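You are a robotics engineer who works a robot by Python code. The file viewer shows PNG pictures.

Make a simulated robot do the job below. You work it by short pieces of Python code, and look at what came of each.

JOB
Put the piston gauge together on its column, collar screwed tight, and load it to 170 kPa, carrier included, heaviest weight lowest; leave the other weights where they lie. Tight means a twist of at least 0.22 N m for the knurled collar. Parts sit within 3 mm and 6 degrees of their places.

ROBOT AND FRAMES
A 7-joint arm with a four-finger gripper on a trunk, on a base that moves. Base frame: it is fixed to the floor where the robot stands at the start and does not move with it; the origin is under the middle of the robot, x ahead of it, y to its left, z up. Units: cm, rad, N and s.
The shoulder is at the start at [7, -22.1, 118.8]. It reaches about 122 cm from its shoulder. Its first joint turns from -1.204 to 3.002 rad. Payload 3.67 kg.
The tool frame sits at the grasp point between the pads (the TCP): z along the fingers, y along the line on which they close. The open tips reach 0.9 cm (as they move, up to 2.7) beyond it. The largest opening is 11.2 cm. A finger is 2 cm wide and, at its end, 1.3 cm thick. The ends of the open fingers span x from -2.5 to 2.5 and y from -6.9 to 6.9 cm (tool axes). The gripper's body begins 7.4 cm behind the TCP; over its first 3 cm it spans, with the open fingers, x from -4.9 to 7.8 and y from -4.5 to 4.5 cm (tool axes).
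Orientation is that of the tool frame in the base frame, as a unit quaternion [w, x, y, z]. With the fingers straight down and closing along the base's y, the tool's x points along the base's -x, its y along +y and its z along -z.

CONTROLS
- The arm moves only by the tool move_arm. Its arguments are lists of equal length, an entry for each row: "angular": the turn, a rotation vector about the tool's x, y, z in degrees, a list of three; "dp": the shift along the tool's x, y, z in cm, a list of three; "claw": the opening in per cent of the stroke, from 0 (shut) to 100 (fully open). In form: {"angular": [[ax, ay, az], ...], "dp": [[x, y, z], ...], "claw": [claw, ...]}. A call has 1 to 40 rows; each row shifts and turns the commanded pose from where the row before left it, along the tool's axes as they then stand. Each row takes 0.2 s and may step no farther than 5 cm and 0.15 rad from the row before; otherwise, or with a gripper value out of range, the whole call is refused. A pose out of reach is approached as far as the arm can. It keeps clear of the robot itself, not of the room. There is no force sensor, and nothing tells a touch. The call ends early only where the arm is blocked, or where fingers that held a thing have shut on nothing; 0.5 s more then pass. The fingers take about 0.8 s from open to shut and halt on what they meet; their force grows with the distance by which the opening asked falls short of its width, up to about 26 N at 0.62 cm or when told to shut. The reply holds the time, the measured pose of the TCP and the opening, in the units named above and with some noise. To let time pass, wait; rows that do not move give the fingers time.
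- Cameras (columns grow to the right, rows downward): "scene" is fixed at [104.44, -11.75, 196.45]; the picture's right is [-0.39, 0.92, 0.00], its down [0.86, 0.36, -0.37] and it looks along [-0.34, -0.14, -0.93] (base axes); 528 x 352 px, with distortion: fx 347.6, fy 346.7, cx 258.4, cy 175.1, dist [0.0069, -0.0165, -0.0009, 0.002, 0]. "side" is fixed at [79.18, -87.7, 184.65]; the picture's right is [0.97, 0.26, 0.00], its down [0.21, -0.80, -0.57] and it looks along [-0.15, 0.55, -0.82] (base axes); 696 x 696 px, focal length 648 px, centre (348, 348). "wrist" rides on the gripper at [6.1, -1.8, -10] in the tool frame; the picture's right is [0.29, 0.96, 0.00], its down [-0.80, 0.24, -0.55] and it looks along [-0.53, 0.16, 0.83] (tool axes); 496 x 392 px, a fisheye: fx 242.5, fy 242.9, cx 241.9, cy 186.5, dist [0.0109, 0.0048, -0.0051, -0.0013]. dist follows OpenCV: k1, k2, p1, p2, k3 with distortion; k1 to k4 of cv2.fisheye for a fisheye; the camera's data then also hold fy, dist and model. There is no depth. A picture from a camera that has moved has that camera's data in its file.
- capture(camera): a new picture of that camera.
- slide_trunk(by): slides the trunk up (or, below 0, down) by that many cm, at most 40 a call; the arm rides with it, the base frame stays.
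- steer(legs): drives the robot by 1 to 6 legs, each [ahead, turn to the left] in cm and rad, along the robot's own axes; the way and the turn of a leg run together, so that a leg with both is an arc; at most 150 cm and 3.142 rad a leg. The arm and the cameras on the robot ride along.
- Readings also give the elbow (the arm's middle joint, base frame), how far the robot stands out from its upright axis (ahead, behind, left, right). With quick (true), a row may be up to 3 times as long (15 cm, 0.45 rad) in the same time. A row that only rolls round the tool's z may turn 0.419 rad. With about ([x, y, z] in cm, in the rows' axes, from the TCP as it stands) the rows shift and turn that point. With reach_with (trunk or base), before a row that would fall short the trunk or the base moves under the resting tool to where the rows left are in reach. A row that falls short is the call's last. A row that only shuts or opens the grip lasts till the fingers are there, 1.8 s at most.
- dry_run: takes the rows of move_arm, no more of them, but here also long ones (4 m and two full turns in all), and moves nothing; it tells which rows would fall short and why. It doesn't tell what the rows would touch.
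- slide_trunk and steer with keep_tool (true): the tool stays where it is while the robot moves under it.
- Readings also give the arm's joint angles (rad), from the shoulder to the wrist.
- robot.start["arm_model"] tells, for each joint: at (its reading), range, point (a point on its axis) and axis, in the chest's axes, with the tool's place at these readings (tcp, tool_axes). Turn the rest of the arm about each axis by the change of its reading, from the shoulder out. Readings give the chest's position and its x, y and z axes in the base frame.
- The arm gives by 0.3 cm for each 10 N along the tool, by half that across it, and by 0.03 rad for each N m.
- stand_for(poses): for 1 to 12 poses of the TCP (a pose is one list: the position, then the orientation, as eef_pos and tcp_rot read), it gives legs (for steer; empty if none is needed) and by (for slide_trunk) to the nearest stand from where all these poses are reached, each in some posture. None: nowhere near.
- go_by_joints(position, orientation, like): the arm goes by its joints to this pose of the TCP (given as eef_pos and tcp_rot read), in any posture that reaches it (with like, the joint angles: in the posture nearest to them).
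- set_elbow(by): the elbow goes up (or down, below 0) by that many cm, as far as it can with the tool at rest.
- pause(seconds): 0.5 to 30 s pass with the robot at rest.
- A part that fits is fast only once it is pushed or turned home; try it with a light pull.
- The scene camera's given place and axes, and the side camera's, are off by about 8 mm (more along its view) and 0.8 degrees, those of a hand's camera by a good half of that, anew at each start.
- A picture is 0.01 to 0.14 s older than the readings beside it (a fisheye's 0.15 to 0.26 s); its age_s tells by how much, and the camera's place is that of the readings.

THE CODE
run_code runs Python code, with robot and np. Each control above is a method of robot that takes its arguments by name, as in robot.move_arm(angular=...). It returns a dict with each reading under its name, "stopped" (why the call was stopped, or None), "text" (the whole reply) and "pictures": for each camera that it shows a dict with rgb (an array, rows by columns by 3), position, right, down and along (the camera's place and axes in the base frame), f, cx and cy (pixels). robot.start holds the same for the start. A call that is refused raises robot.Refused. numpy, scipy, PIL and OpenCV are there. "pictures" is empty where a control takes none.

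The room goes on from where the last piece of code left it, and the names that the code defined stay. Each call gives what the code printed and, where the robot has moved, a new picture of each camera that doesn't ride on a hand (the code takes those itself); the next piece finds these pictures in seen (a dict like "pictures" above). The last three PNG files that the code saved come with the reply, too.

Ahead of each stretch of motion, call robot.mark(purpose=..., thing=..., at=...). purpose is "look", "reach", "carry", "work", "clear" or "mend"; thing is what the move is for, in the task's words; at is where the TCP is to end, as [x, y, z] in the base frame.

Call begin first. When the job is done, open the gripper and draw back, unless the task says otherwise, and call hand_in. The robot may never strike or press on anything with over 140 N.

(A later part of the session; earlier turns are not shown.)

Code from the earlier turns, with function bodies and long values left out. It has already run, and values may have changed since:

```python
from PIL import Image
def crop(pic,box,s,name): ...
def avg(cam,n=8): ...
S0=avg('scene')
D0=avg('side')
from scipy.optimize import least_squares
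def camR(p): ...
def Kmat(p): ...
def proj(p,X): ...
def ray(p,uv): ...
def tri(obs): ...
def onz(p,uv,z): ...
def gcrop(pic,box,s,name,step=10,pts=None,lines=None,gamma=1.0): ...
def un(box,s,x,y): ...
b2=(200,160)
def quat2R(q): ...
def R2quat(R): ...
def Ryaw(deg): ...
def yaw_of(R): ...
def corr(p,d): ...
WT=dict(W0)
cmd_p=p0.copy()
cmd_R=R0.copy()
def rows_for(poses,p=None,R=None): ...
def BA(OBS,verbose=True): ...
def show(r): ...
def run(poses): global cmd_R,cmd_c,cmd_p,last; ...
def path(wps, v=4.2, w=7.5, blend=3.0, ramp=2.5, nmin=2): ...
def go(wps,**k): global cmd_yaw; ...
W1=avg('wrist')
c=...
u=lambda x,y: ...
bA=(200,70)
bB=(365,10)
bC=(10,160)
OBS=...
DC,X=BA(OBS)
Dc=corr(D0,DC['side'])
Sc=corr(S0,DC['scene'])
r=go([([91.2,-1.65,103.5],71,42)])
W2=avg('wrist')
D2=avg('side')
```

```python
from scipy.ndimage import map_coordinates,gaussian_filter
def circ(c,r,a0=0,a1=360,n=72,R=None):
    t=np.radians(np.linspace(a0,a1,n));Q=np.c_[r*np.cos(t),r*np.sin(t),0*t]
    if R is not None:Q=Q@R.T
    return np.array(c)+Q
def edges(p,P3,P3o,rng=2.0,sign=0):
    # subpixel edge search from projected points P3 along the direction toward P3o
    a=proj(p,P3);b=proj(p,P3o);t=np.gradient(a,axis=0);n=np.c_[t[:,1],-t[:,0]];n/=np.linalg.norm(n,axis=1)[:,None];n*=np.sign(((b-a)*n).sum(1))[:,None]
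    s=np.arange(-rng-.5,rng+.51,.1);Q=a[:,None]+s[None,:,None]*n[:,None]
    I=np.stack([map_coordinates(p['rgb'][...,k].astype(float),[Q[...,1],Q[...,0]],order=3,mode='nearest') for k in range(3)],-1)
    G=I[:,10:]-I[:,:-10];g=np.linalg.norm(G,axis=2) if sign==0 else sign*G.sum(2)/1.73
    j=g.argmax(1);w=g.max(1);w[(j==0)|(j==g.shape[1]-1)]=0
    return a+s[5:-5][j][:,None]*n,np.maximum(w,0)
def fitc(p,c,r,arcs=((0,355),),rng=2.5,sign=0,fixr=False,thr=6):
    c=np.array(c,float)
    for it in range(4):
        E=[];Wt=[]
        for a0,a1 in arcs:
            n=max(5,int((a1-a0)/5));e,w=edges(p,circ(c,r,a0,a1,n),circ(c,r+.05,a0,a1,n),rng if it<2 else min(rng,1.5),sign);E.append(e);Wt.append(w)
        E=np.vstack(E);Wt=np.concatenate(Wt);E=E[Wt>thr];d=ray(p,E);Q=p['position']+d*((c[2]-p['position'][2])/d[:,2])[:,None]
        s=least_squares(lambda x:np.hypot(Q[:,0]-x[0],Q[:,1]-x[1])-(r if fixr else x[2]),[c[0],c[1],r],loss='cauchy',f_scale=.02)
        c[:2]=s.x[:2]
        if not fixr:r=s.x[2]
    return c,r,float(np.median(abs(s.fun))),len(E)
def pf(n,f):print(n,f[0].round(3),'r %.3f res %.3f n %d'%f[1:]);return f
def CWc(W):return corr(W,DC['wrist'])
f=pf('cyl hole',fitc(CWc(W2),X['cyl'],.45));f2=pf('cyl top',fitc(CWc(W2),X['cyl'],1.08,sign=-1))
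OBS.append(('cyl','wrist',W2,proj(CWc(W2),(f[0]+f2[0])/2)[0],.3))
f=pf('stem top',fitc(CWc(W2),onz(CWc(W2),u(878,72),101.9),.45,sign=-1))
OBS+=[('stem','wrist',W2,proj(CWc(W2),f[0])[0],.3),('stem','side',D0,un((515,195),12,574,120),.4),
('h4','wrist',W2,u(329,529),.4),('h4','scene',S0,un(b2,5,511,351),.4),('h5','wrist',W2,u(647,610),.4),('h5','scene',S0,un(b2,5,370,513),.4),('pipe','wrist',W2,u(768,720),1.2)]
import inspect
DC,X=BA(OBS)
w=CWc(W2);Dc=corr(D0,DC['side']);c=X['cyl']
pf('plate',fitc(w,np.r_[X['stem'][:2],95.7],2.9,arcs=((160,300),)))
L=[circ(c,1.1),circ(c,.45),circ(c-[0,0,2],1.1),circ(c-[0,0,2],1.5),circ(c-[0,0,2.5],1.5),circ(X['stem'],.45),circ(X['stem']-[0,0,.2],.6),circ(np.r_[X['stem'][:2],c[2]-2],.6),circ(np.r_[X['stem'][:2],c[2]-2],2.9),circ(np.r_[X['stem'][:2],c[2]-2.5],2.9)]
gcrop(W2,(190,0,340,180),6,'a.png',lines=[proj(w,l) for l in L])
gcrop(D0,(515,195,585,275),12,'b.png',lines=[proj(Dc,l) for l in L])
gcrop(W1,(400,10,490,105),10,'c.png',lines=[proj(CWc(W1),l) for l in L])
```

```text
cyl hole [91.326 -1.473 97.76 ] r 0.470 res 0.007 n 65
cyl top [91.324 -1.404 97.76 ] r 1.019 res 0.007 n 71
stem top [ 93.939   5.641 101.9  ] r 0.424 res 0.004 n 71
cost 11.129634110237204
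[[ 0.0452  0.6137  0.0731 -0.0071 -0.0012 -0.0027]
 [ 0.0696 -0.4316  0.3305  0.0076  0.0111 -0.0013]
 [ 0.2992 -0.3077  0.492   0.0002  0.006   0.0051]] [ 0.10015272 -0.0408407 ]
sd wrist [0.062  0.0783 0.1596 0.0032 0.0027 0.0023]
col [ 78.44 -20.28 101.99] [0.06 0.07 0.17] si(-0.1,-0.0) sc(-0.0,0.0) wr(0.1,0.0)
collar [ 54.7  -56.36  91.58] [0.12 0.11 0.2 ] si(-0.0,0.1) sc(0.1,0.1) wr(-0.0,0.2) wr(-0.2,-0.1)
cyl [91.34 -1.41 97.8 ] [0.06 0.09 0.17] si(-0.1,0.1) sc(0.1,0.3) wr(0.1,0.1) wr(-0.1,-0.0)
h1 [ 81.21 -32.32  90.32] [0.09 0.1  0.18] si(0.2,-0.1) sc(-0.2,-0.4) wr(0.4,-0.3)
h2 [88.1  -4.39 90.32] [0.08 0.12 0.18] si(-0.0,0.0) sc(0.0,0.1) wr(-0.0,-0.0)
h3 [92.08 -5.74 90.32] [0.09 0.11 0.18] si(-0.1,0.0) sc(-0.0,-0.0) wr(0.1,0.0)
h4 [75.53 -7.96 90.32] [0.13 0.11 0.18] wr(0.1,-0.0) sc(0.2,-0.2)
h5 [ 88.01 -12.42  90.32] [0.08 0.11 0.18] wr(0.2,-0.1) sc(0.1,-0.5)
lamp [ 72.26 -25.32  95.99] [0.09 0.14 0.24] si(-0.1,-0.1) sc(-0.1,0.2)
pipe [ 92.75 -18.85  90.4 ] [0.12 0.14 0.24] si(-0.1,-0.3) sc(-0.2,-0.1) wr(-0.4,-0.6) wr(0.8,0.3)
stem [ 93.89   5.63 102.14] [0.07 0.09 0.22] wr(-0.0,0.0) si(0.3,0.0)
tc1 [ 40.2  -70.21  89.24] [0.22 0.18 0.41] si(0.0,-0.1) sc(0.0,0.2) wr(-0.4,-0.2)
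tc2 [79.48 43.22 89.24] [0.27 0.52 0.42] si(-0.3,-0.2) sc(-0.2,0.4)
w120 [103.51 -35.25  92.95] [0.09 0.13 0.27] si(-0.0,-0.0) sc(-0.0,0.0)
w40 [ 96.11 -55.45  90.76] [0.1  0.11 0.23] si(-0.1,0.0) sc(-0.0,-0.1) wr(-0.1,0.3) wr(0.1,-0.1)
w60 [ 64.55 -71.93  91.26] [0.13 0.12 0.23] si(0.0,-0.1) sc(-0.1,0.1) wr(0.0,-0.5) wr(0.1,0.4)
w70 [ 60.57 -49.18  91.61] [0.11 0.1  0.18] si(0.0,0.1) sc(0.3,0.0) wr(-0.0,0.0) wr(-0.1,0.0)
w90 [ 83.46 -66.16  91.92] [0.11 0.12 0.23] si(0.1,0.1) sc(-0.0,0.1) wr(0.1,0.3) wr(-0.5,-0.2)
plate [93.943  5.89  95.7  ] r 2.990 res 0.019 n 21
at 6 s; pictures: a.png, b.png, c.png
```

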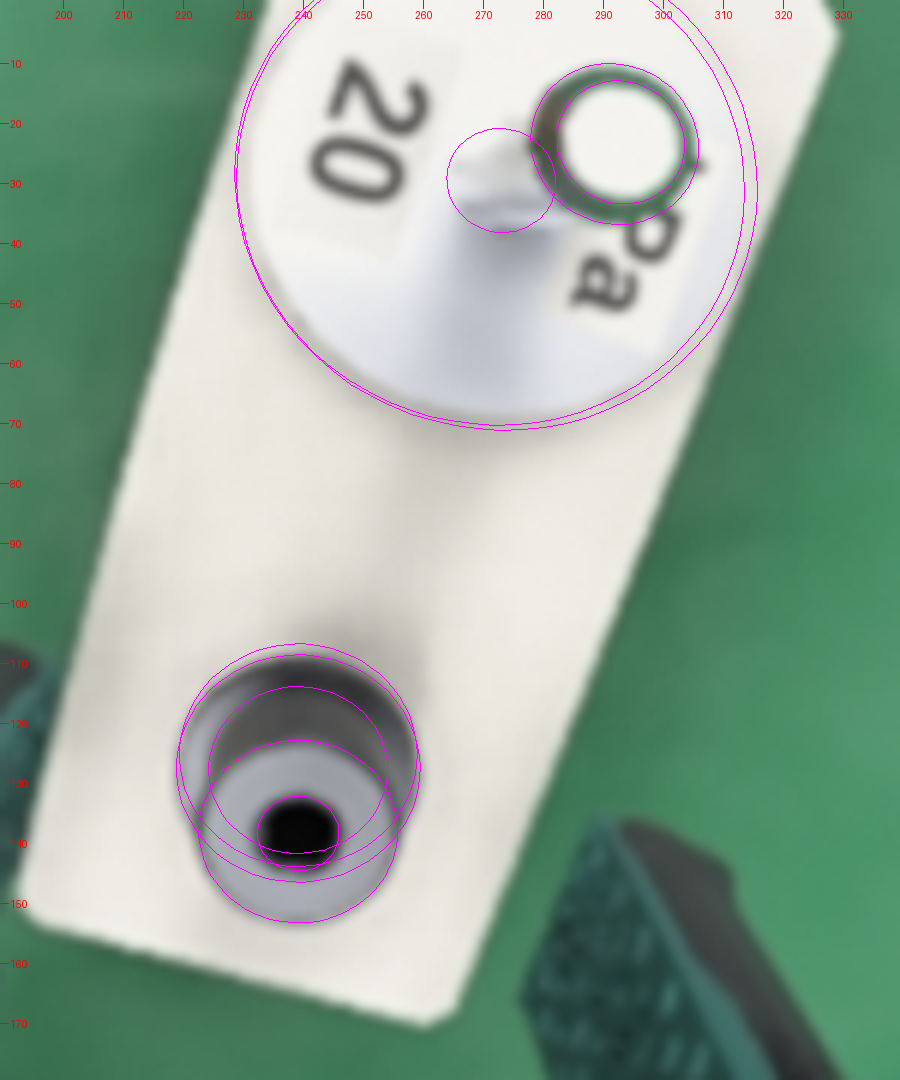

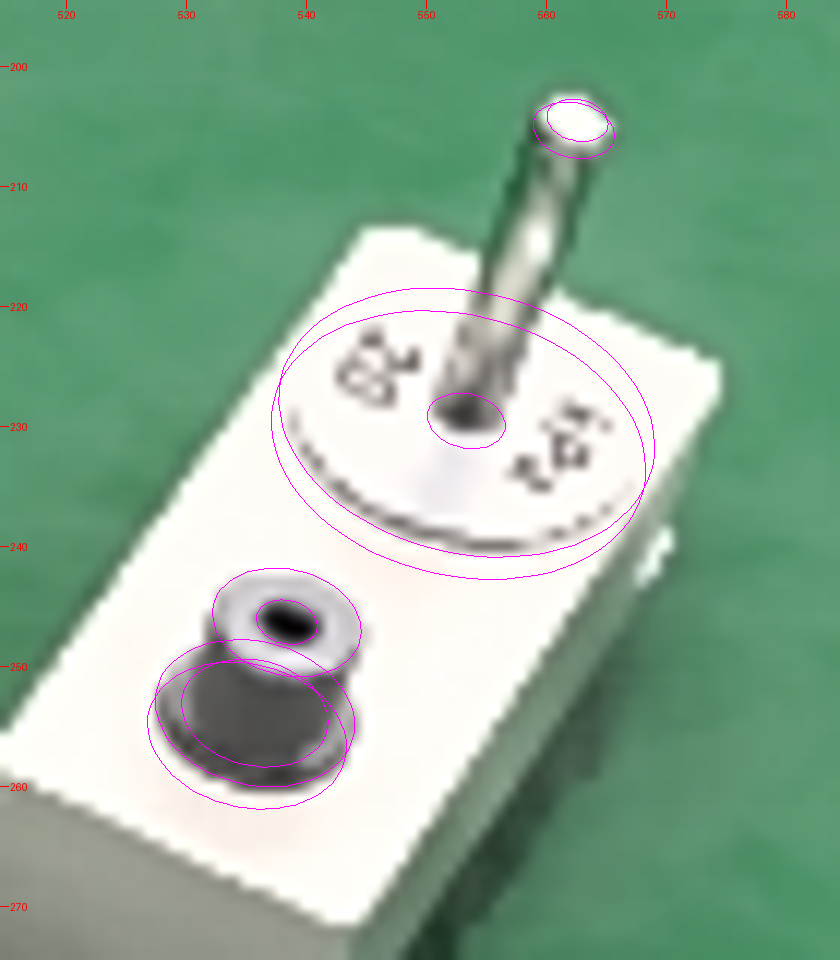

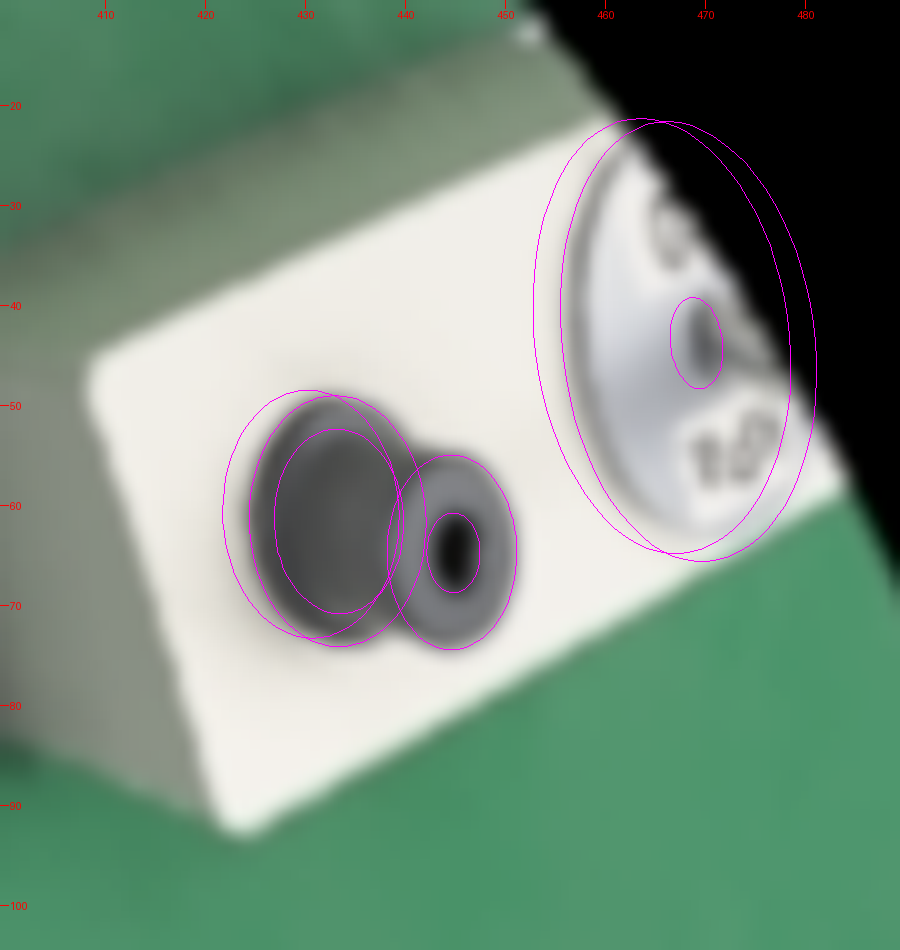

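```python
wt=corr(WT,DC['wrist'])
def ony(p,uv,y):
    d=ray(p,uv); return p['position']+d*(y-p['position'][1])/d[1]
def onx(p,uv,x):
    d=ray(p,uv); return p['position']+d*(x-p['position'][0])/d[0]
for uv in [(872,409),(829,498),(812,547),(778,617)]: print(ony(wt,u(*uv),2.42).round(2))
for uv in [(924,431),(881,520),(862,565),(824,637)]: print(ony(wt,u(*uv),3.45).round(2))
r=go([([91.36,-1.6,99.05],71,33)],v=2)
W3=avg('wrist');D3=avg('side')
def tool(r=None):
    r=r or last;return np.array(r['eef_pos']),quat2R(r['tcp_rot'])
def intool(W):
    q=dict(corr(WT,DC['wrist']));q['rgb']=W['rgb'];return q
f=pf('cyl hole',fitc(CWc(W3),X['cyl'],.45));p,R=tool();print(R.T@(f[0]-p))
gcrop(W3,(150,80,330,250),6,'a.png',lines=[proj(CWc(W3),l) for l in L[:2]])
gcrop(D3,(500,190,600,290),9,'b.png')
```

```text
[2.52 2.42 2.44]
[0.46 2.42 2.76]
[-0.55  2.42  2.54]
[-2.55  2.42  2.78]
[2.47 3.45 2.32]
[0.47 3.45 2.42]
[-0.53  3.45  2.32]
[-2.57  3.45  2.48]
t 7.5 pos [91.37, -1.57, 99.01] cmd [91.36 -1.6  99.05] yaw 70.78 roterr [-0.07  0.09 -0.22] w 3.74 stop None
   q [2.187, -0.258, 0.045, 1.189, 0.129, -0.984, 2.072] chest [-0.03, 0.02, 118.87] elbow [50.12, -8.86, 144.76]
cyl hole [91.357 -1.385 97.803] r 0.492 res 0.005 n 63
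[ 0.17206377 -0.07177262  1.20704825]
at 7 s; pictures: scene, side, a.png, b.png
```

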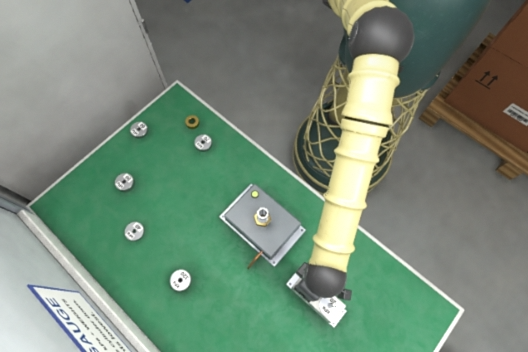

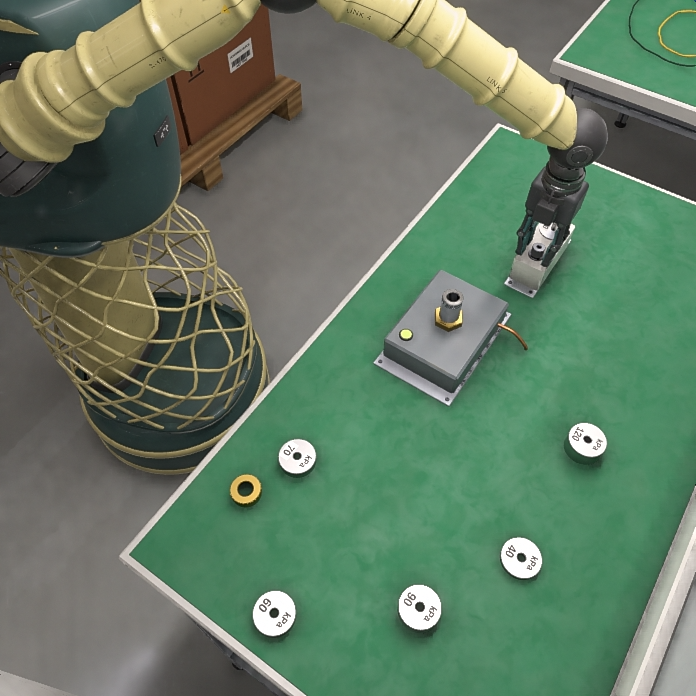

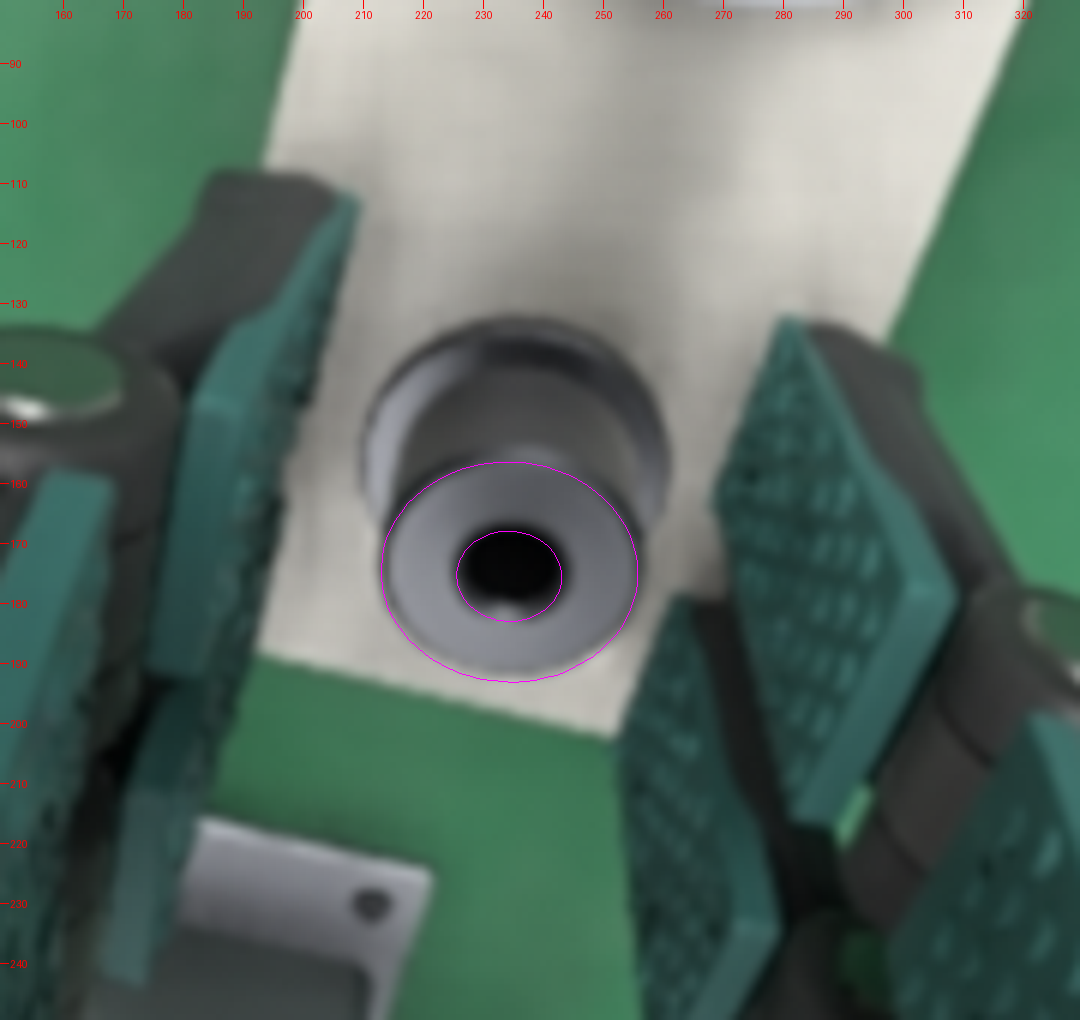

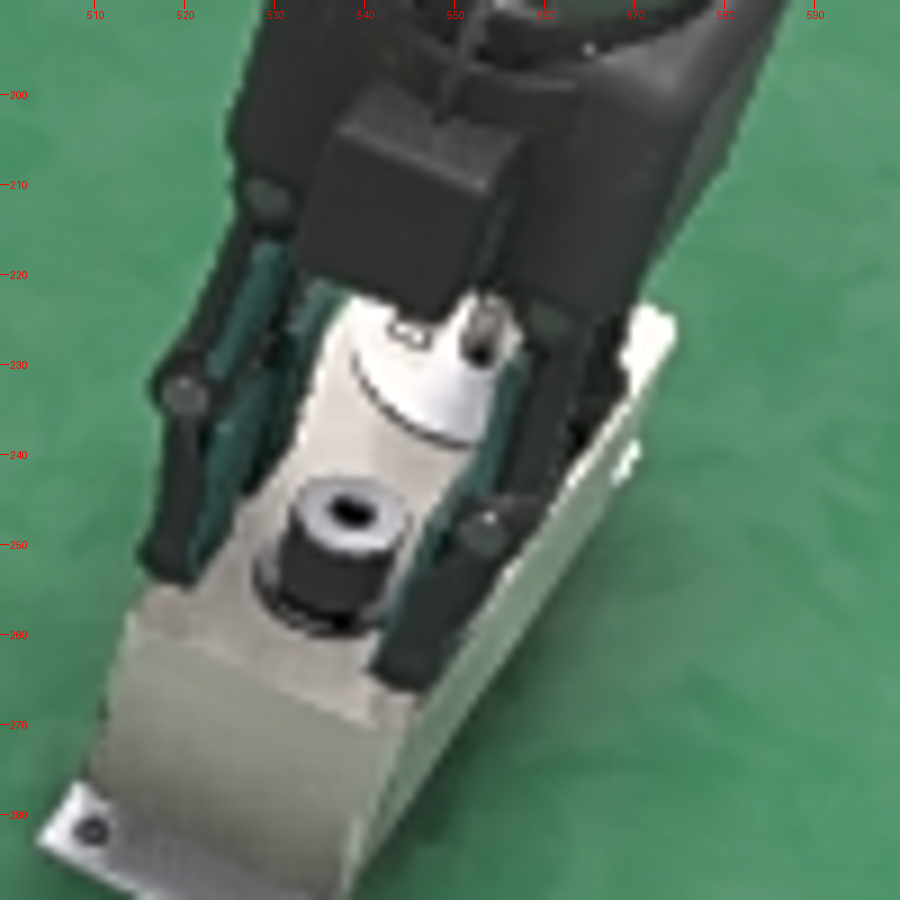

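```python
q=cmd_p+[-.01,.15,0]
r=run([(q,cmd_R,24),(q,cmd_R,0)])
W4=avg('wrist');D4=avg('side')
f=pf('cyl hole',fitc(CWc(W4),X['cyl'],.45));p,R=tool();print(R.T@(f[0]-p))
gcrop(W4,(150,80,330,250),6,'a.png',lines=[proj(CWc(W4),l) for l in L[:2]])
gcrop(D4,(500,190,600,290),9,'b.png')
```

```text
t 8.1 pos [91.47, -1.32, 99.09] cmd [91.35 -1.45 99.05] yaw 70.88 roterr [-0.35 -0.11 -0.12] w 2.02 stop None
   q [2.187, -0.239, 0.08, 1.19, 0.08, -0.981, 2.101] chest [-0.01, -0.01, 118.62] elbow [50.09, -9.5, 145.03]
cyl hole [91.289 -1.338 97.803] r 0.489 res 0.005 n 65
[-0.07006925 -0.17011241  1.28699273]
at 8 s; pictures: scene, side, a.png, b.png
```

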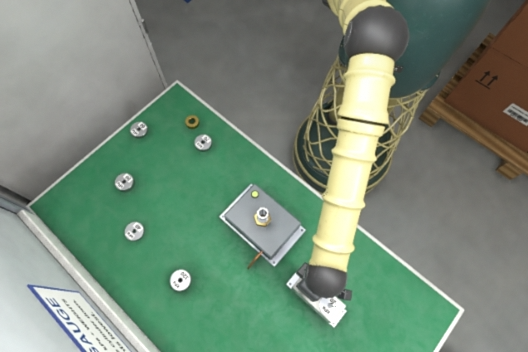

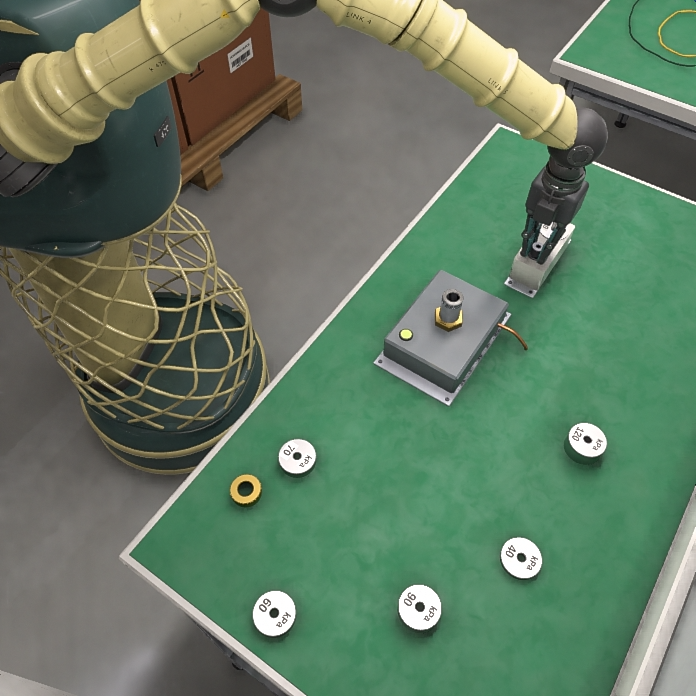

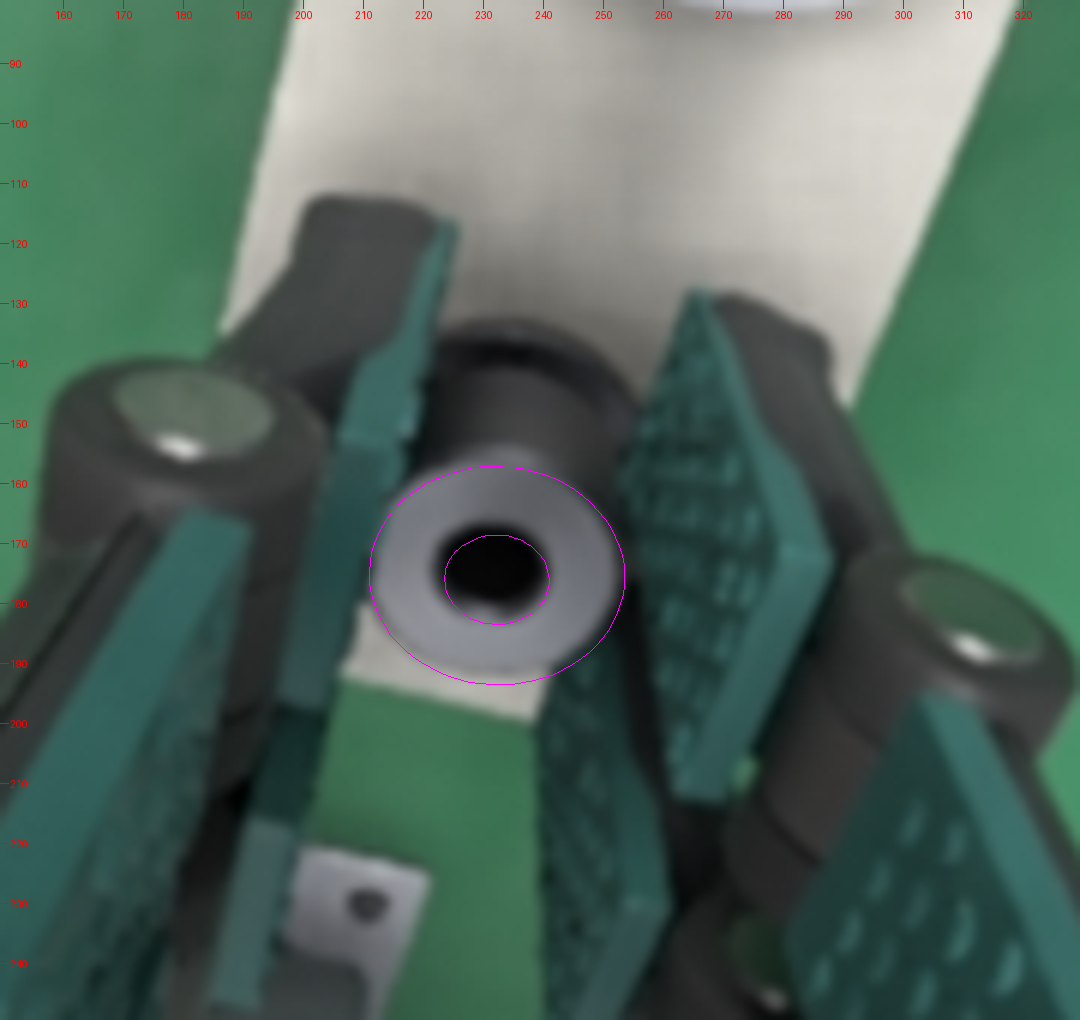

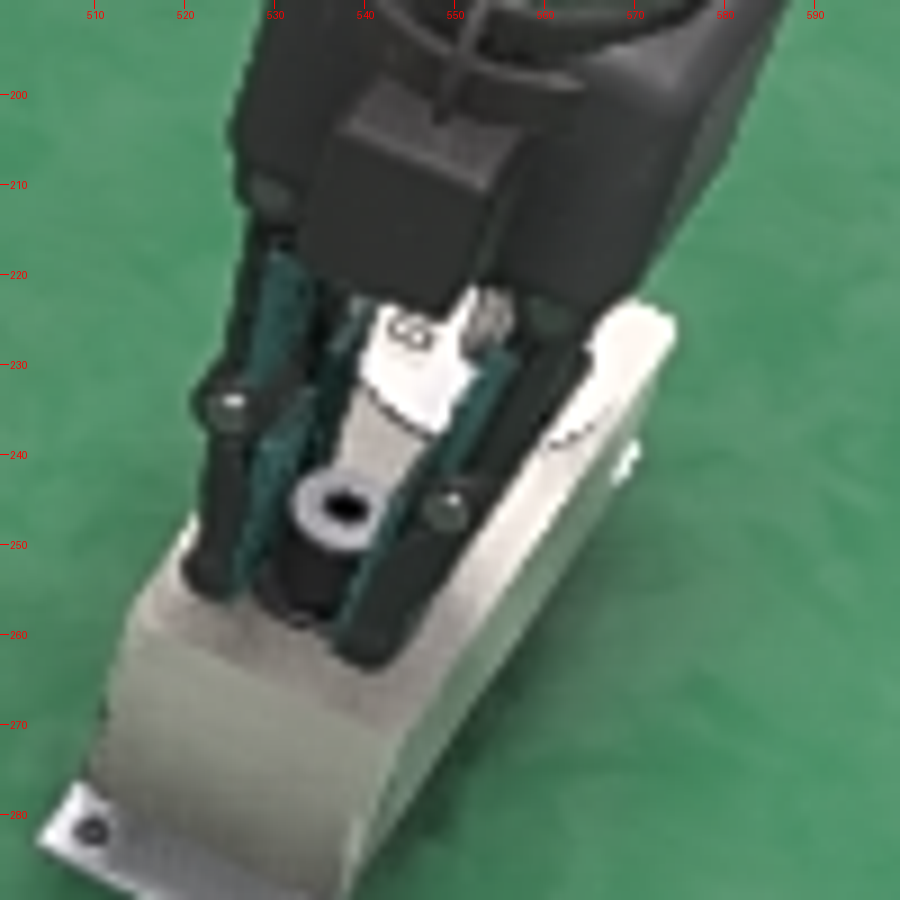

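```python
robot.mark(purpose='carry',thing='cylinder',at=[78.44,-20.28,105.3])
r=go([([91.33,-1.47,108.5],71,0),([78.44,-20.36,111.5],155,0)],blend=3,ramp=4)
print(r['text'])
W5=avg('wrist');D5=avg('side');S5=avg('scene')
LC=[circ(X['col'],1.05),circ(X['col'],1.7)]
gcrop(W5,(150,70,330,240),6,'a.png',lines=[proj(CWc(W5),l) for l in LC])
gcrop(D5,(410,220,500,340),9,'b.png',gamma=.7)
gcrop(W5,(0,0,496,392),3,'c.png',step=20,pts=proj(CWc(W5),list(X.values())))
```

```text
t 11.8 pos [78.38, -20.17, 111.62] cmd [ 78.44 -20.36 111.5 ] yaw 155.18 roterr [-0.05 -0.22  0.18] w 2.02 stop None
   q [2.529, 0.234, 0.279, 1.66, -0.426, -0.962, 0.789] chest [-0.03, -0.04, 118.6] elbow [39.2, -33.24, 158.2]
time: 11.8
eef_pos: [78.38, -20.17, 111.62]
tcp_rot: [0.002, 0.215, 0.977, 0.0]
width: 2.02
joint angles: [2.529, 0.234, 0.279, 1.66, -0.426, -0.962, 0.789]
elbow: [39.2, -33.24, 158.2]
joints allow a turn about the tool's z of: [2.443, -4.189]
trunk travel left (down, up): [-63.6, 20.4]
robot x, y, heading: [0.1, 0.18, -0.003]
stands out: [84.9, 28.0, 30.0, 41.2]
chest position: [-0.03, -0.04, 118.6]
chest axes: [[1.0, 0.0, -0.0001], [0.0, 1.0, 0.0003], [0.0001, -0.0003, 1.0]]
at 12 s; pictures: scene, side, a.png, b.png, c.png
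```

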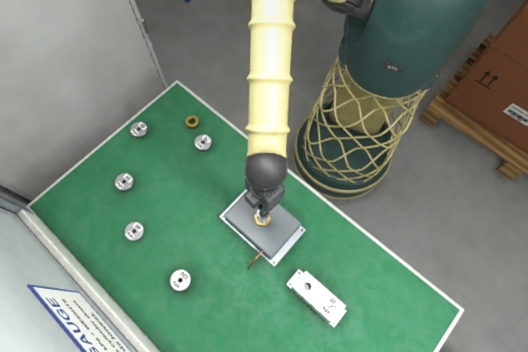

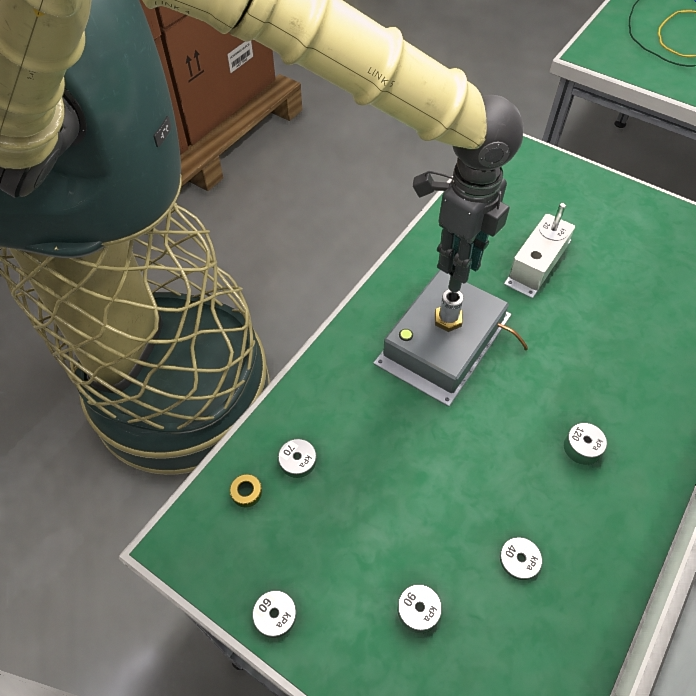

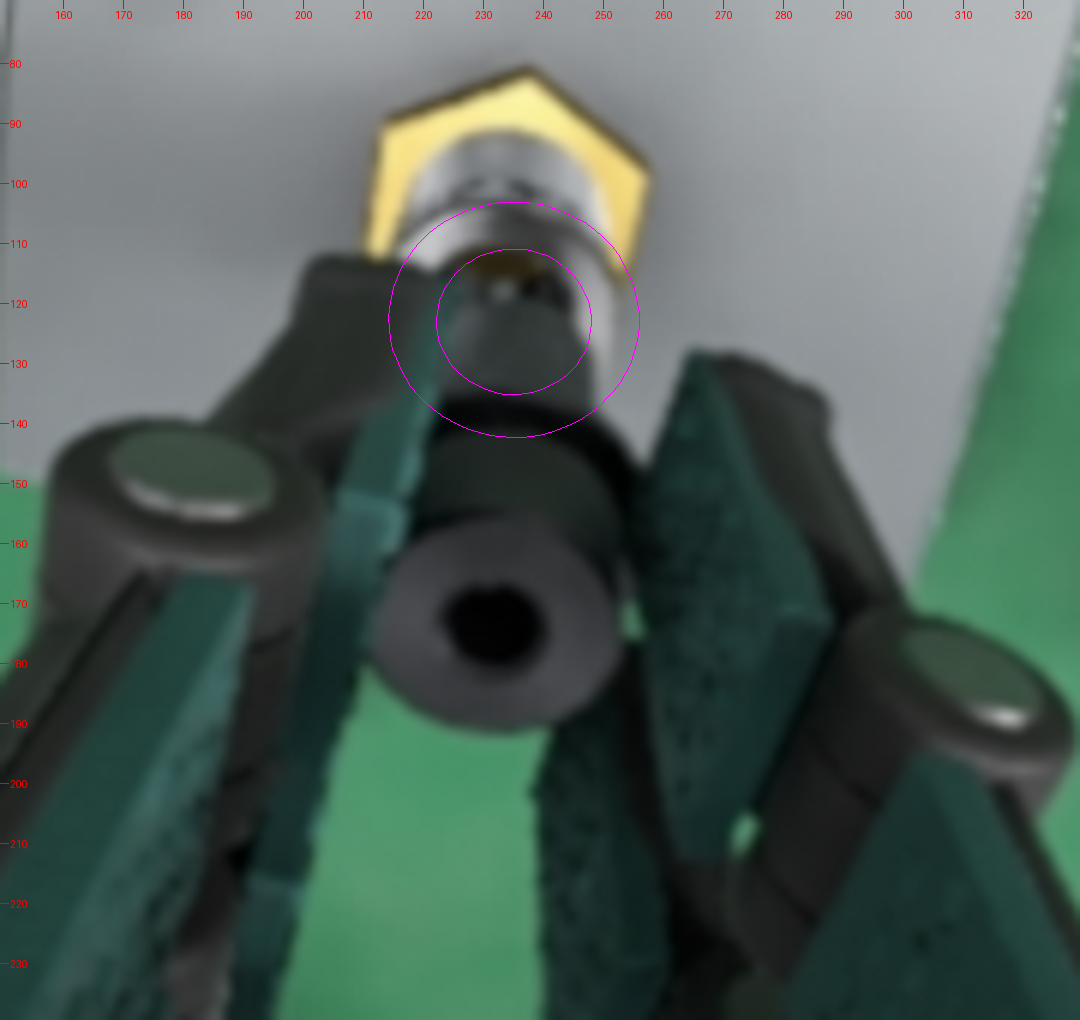

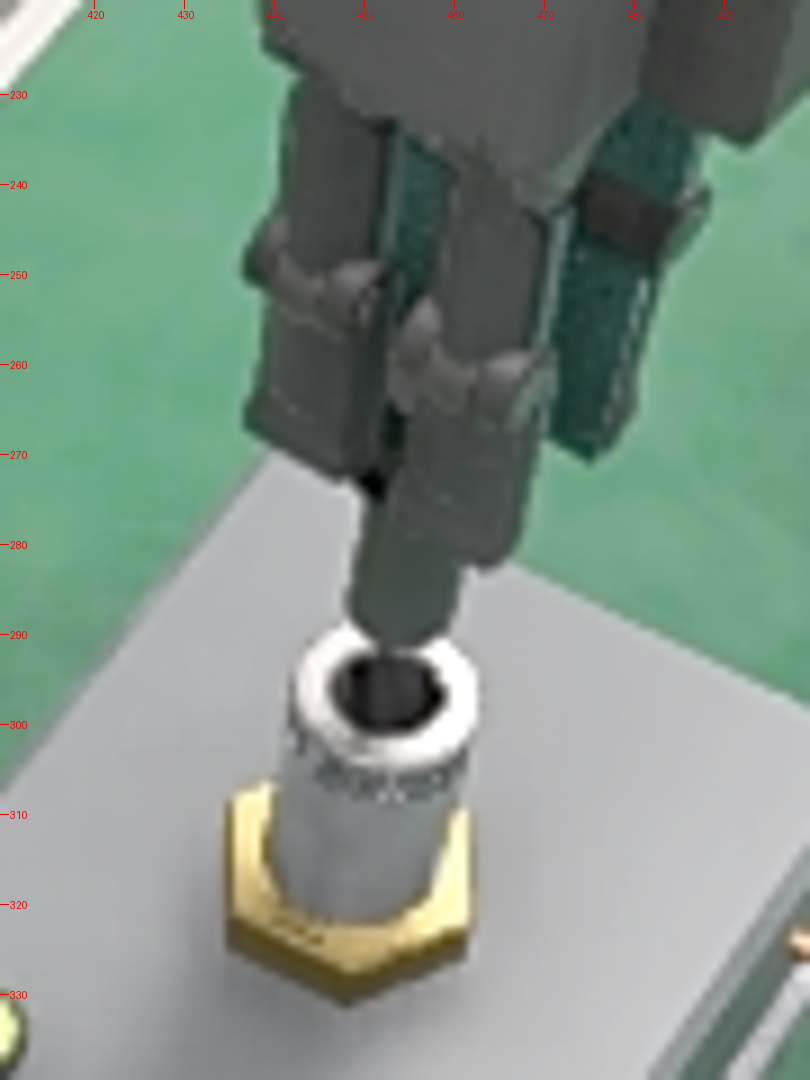

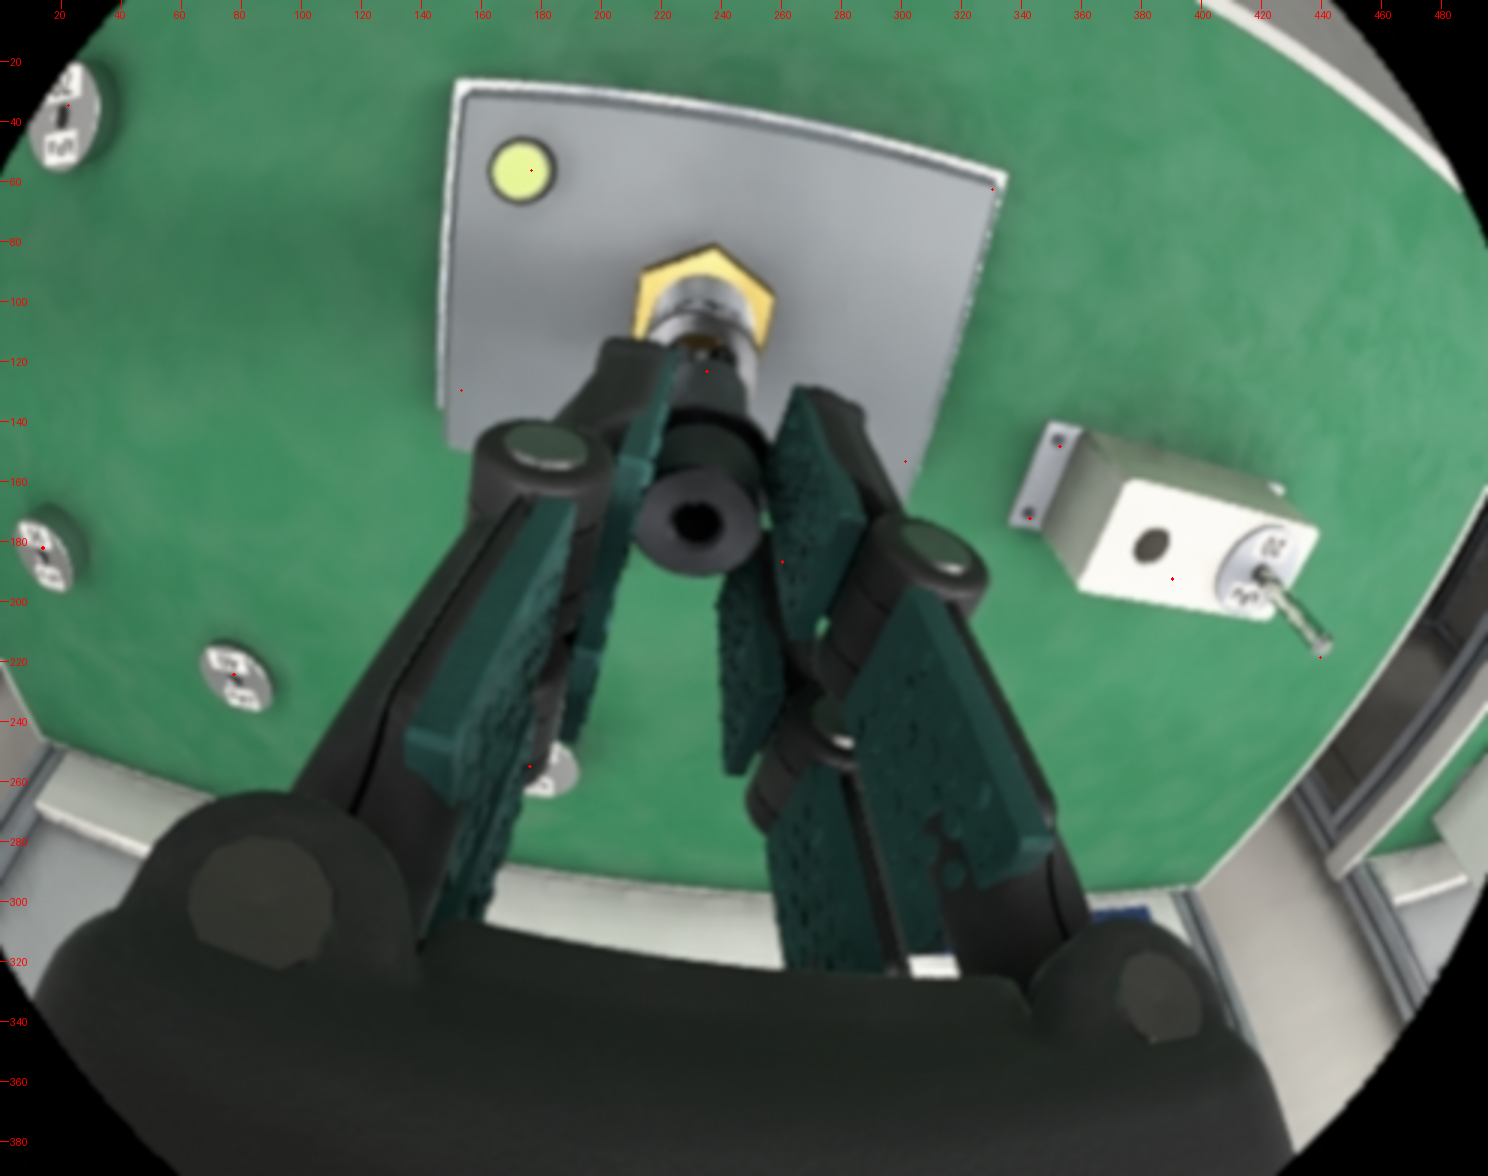

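```python
gcrop(W5,(150,35,270,145),9,'a.png',gamma=.6)
gcrop(W5,(330,130,455,230),9,'b.png')
im=Image.new('RGB',(1260,600))
im.paste(gcrop(W5,(0,10,42,70),10,None),(0,0));im.paste(gcrop(W5,(0,155,42,215),10,None),(420,0));im.paste(gcrop(W5,(58,195,100,255),10,None),(840,0));im.save('c.png')
```

```text
at 12 s; pictures: a.png, b.png, c.png
```

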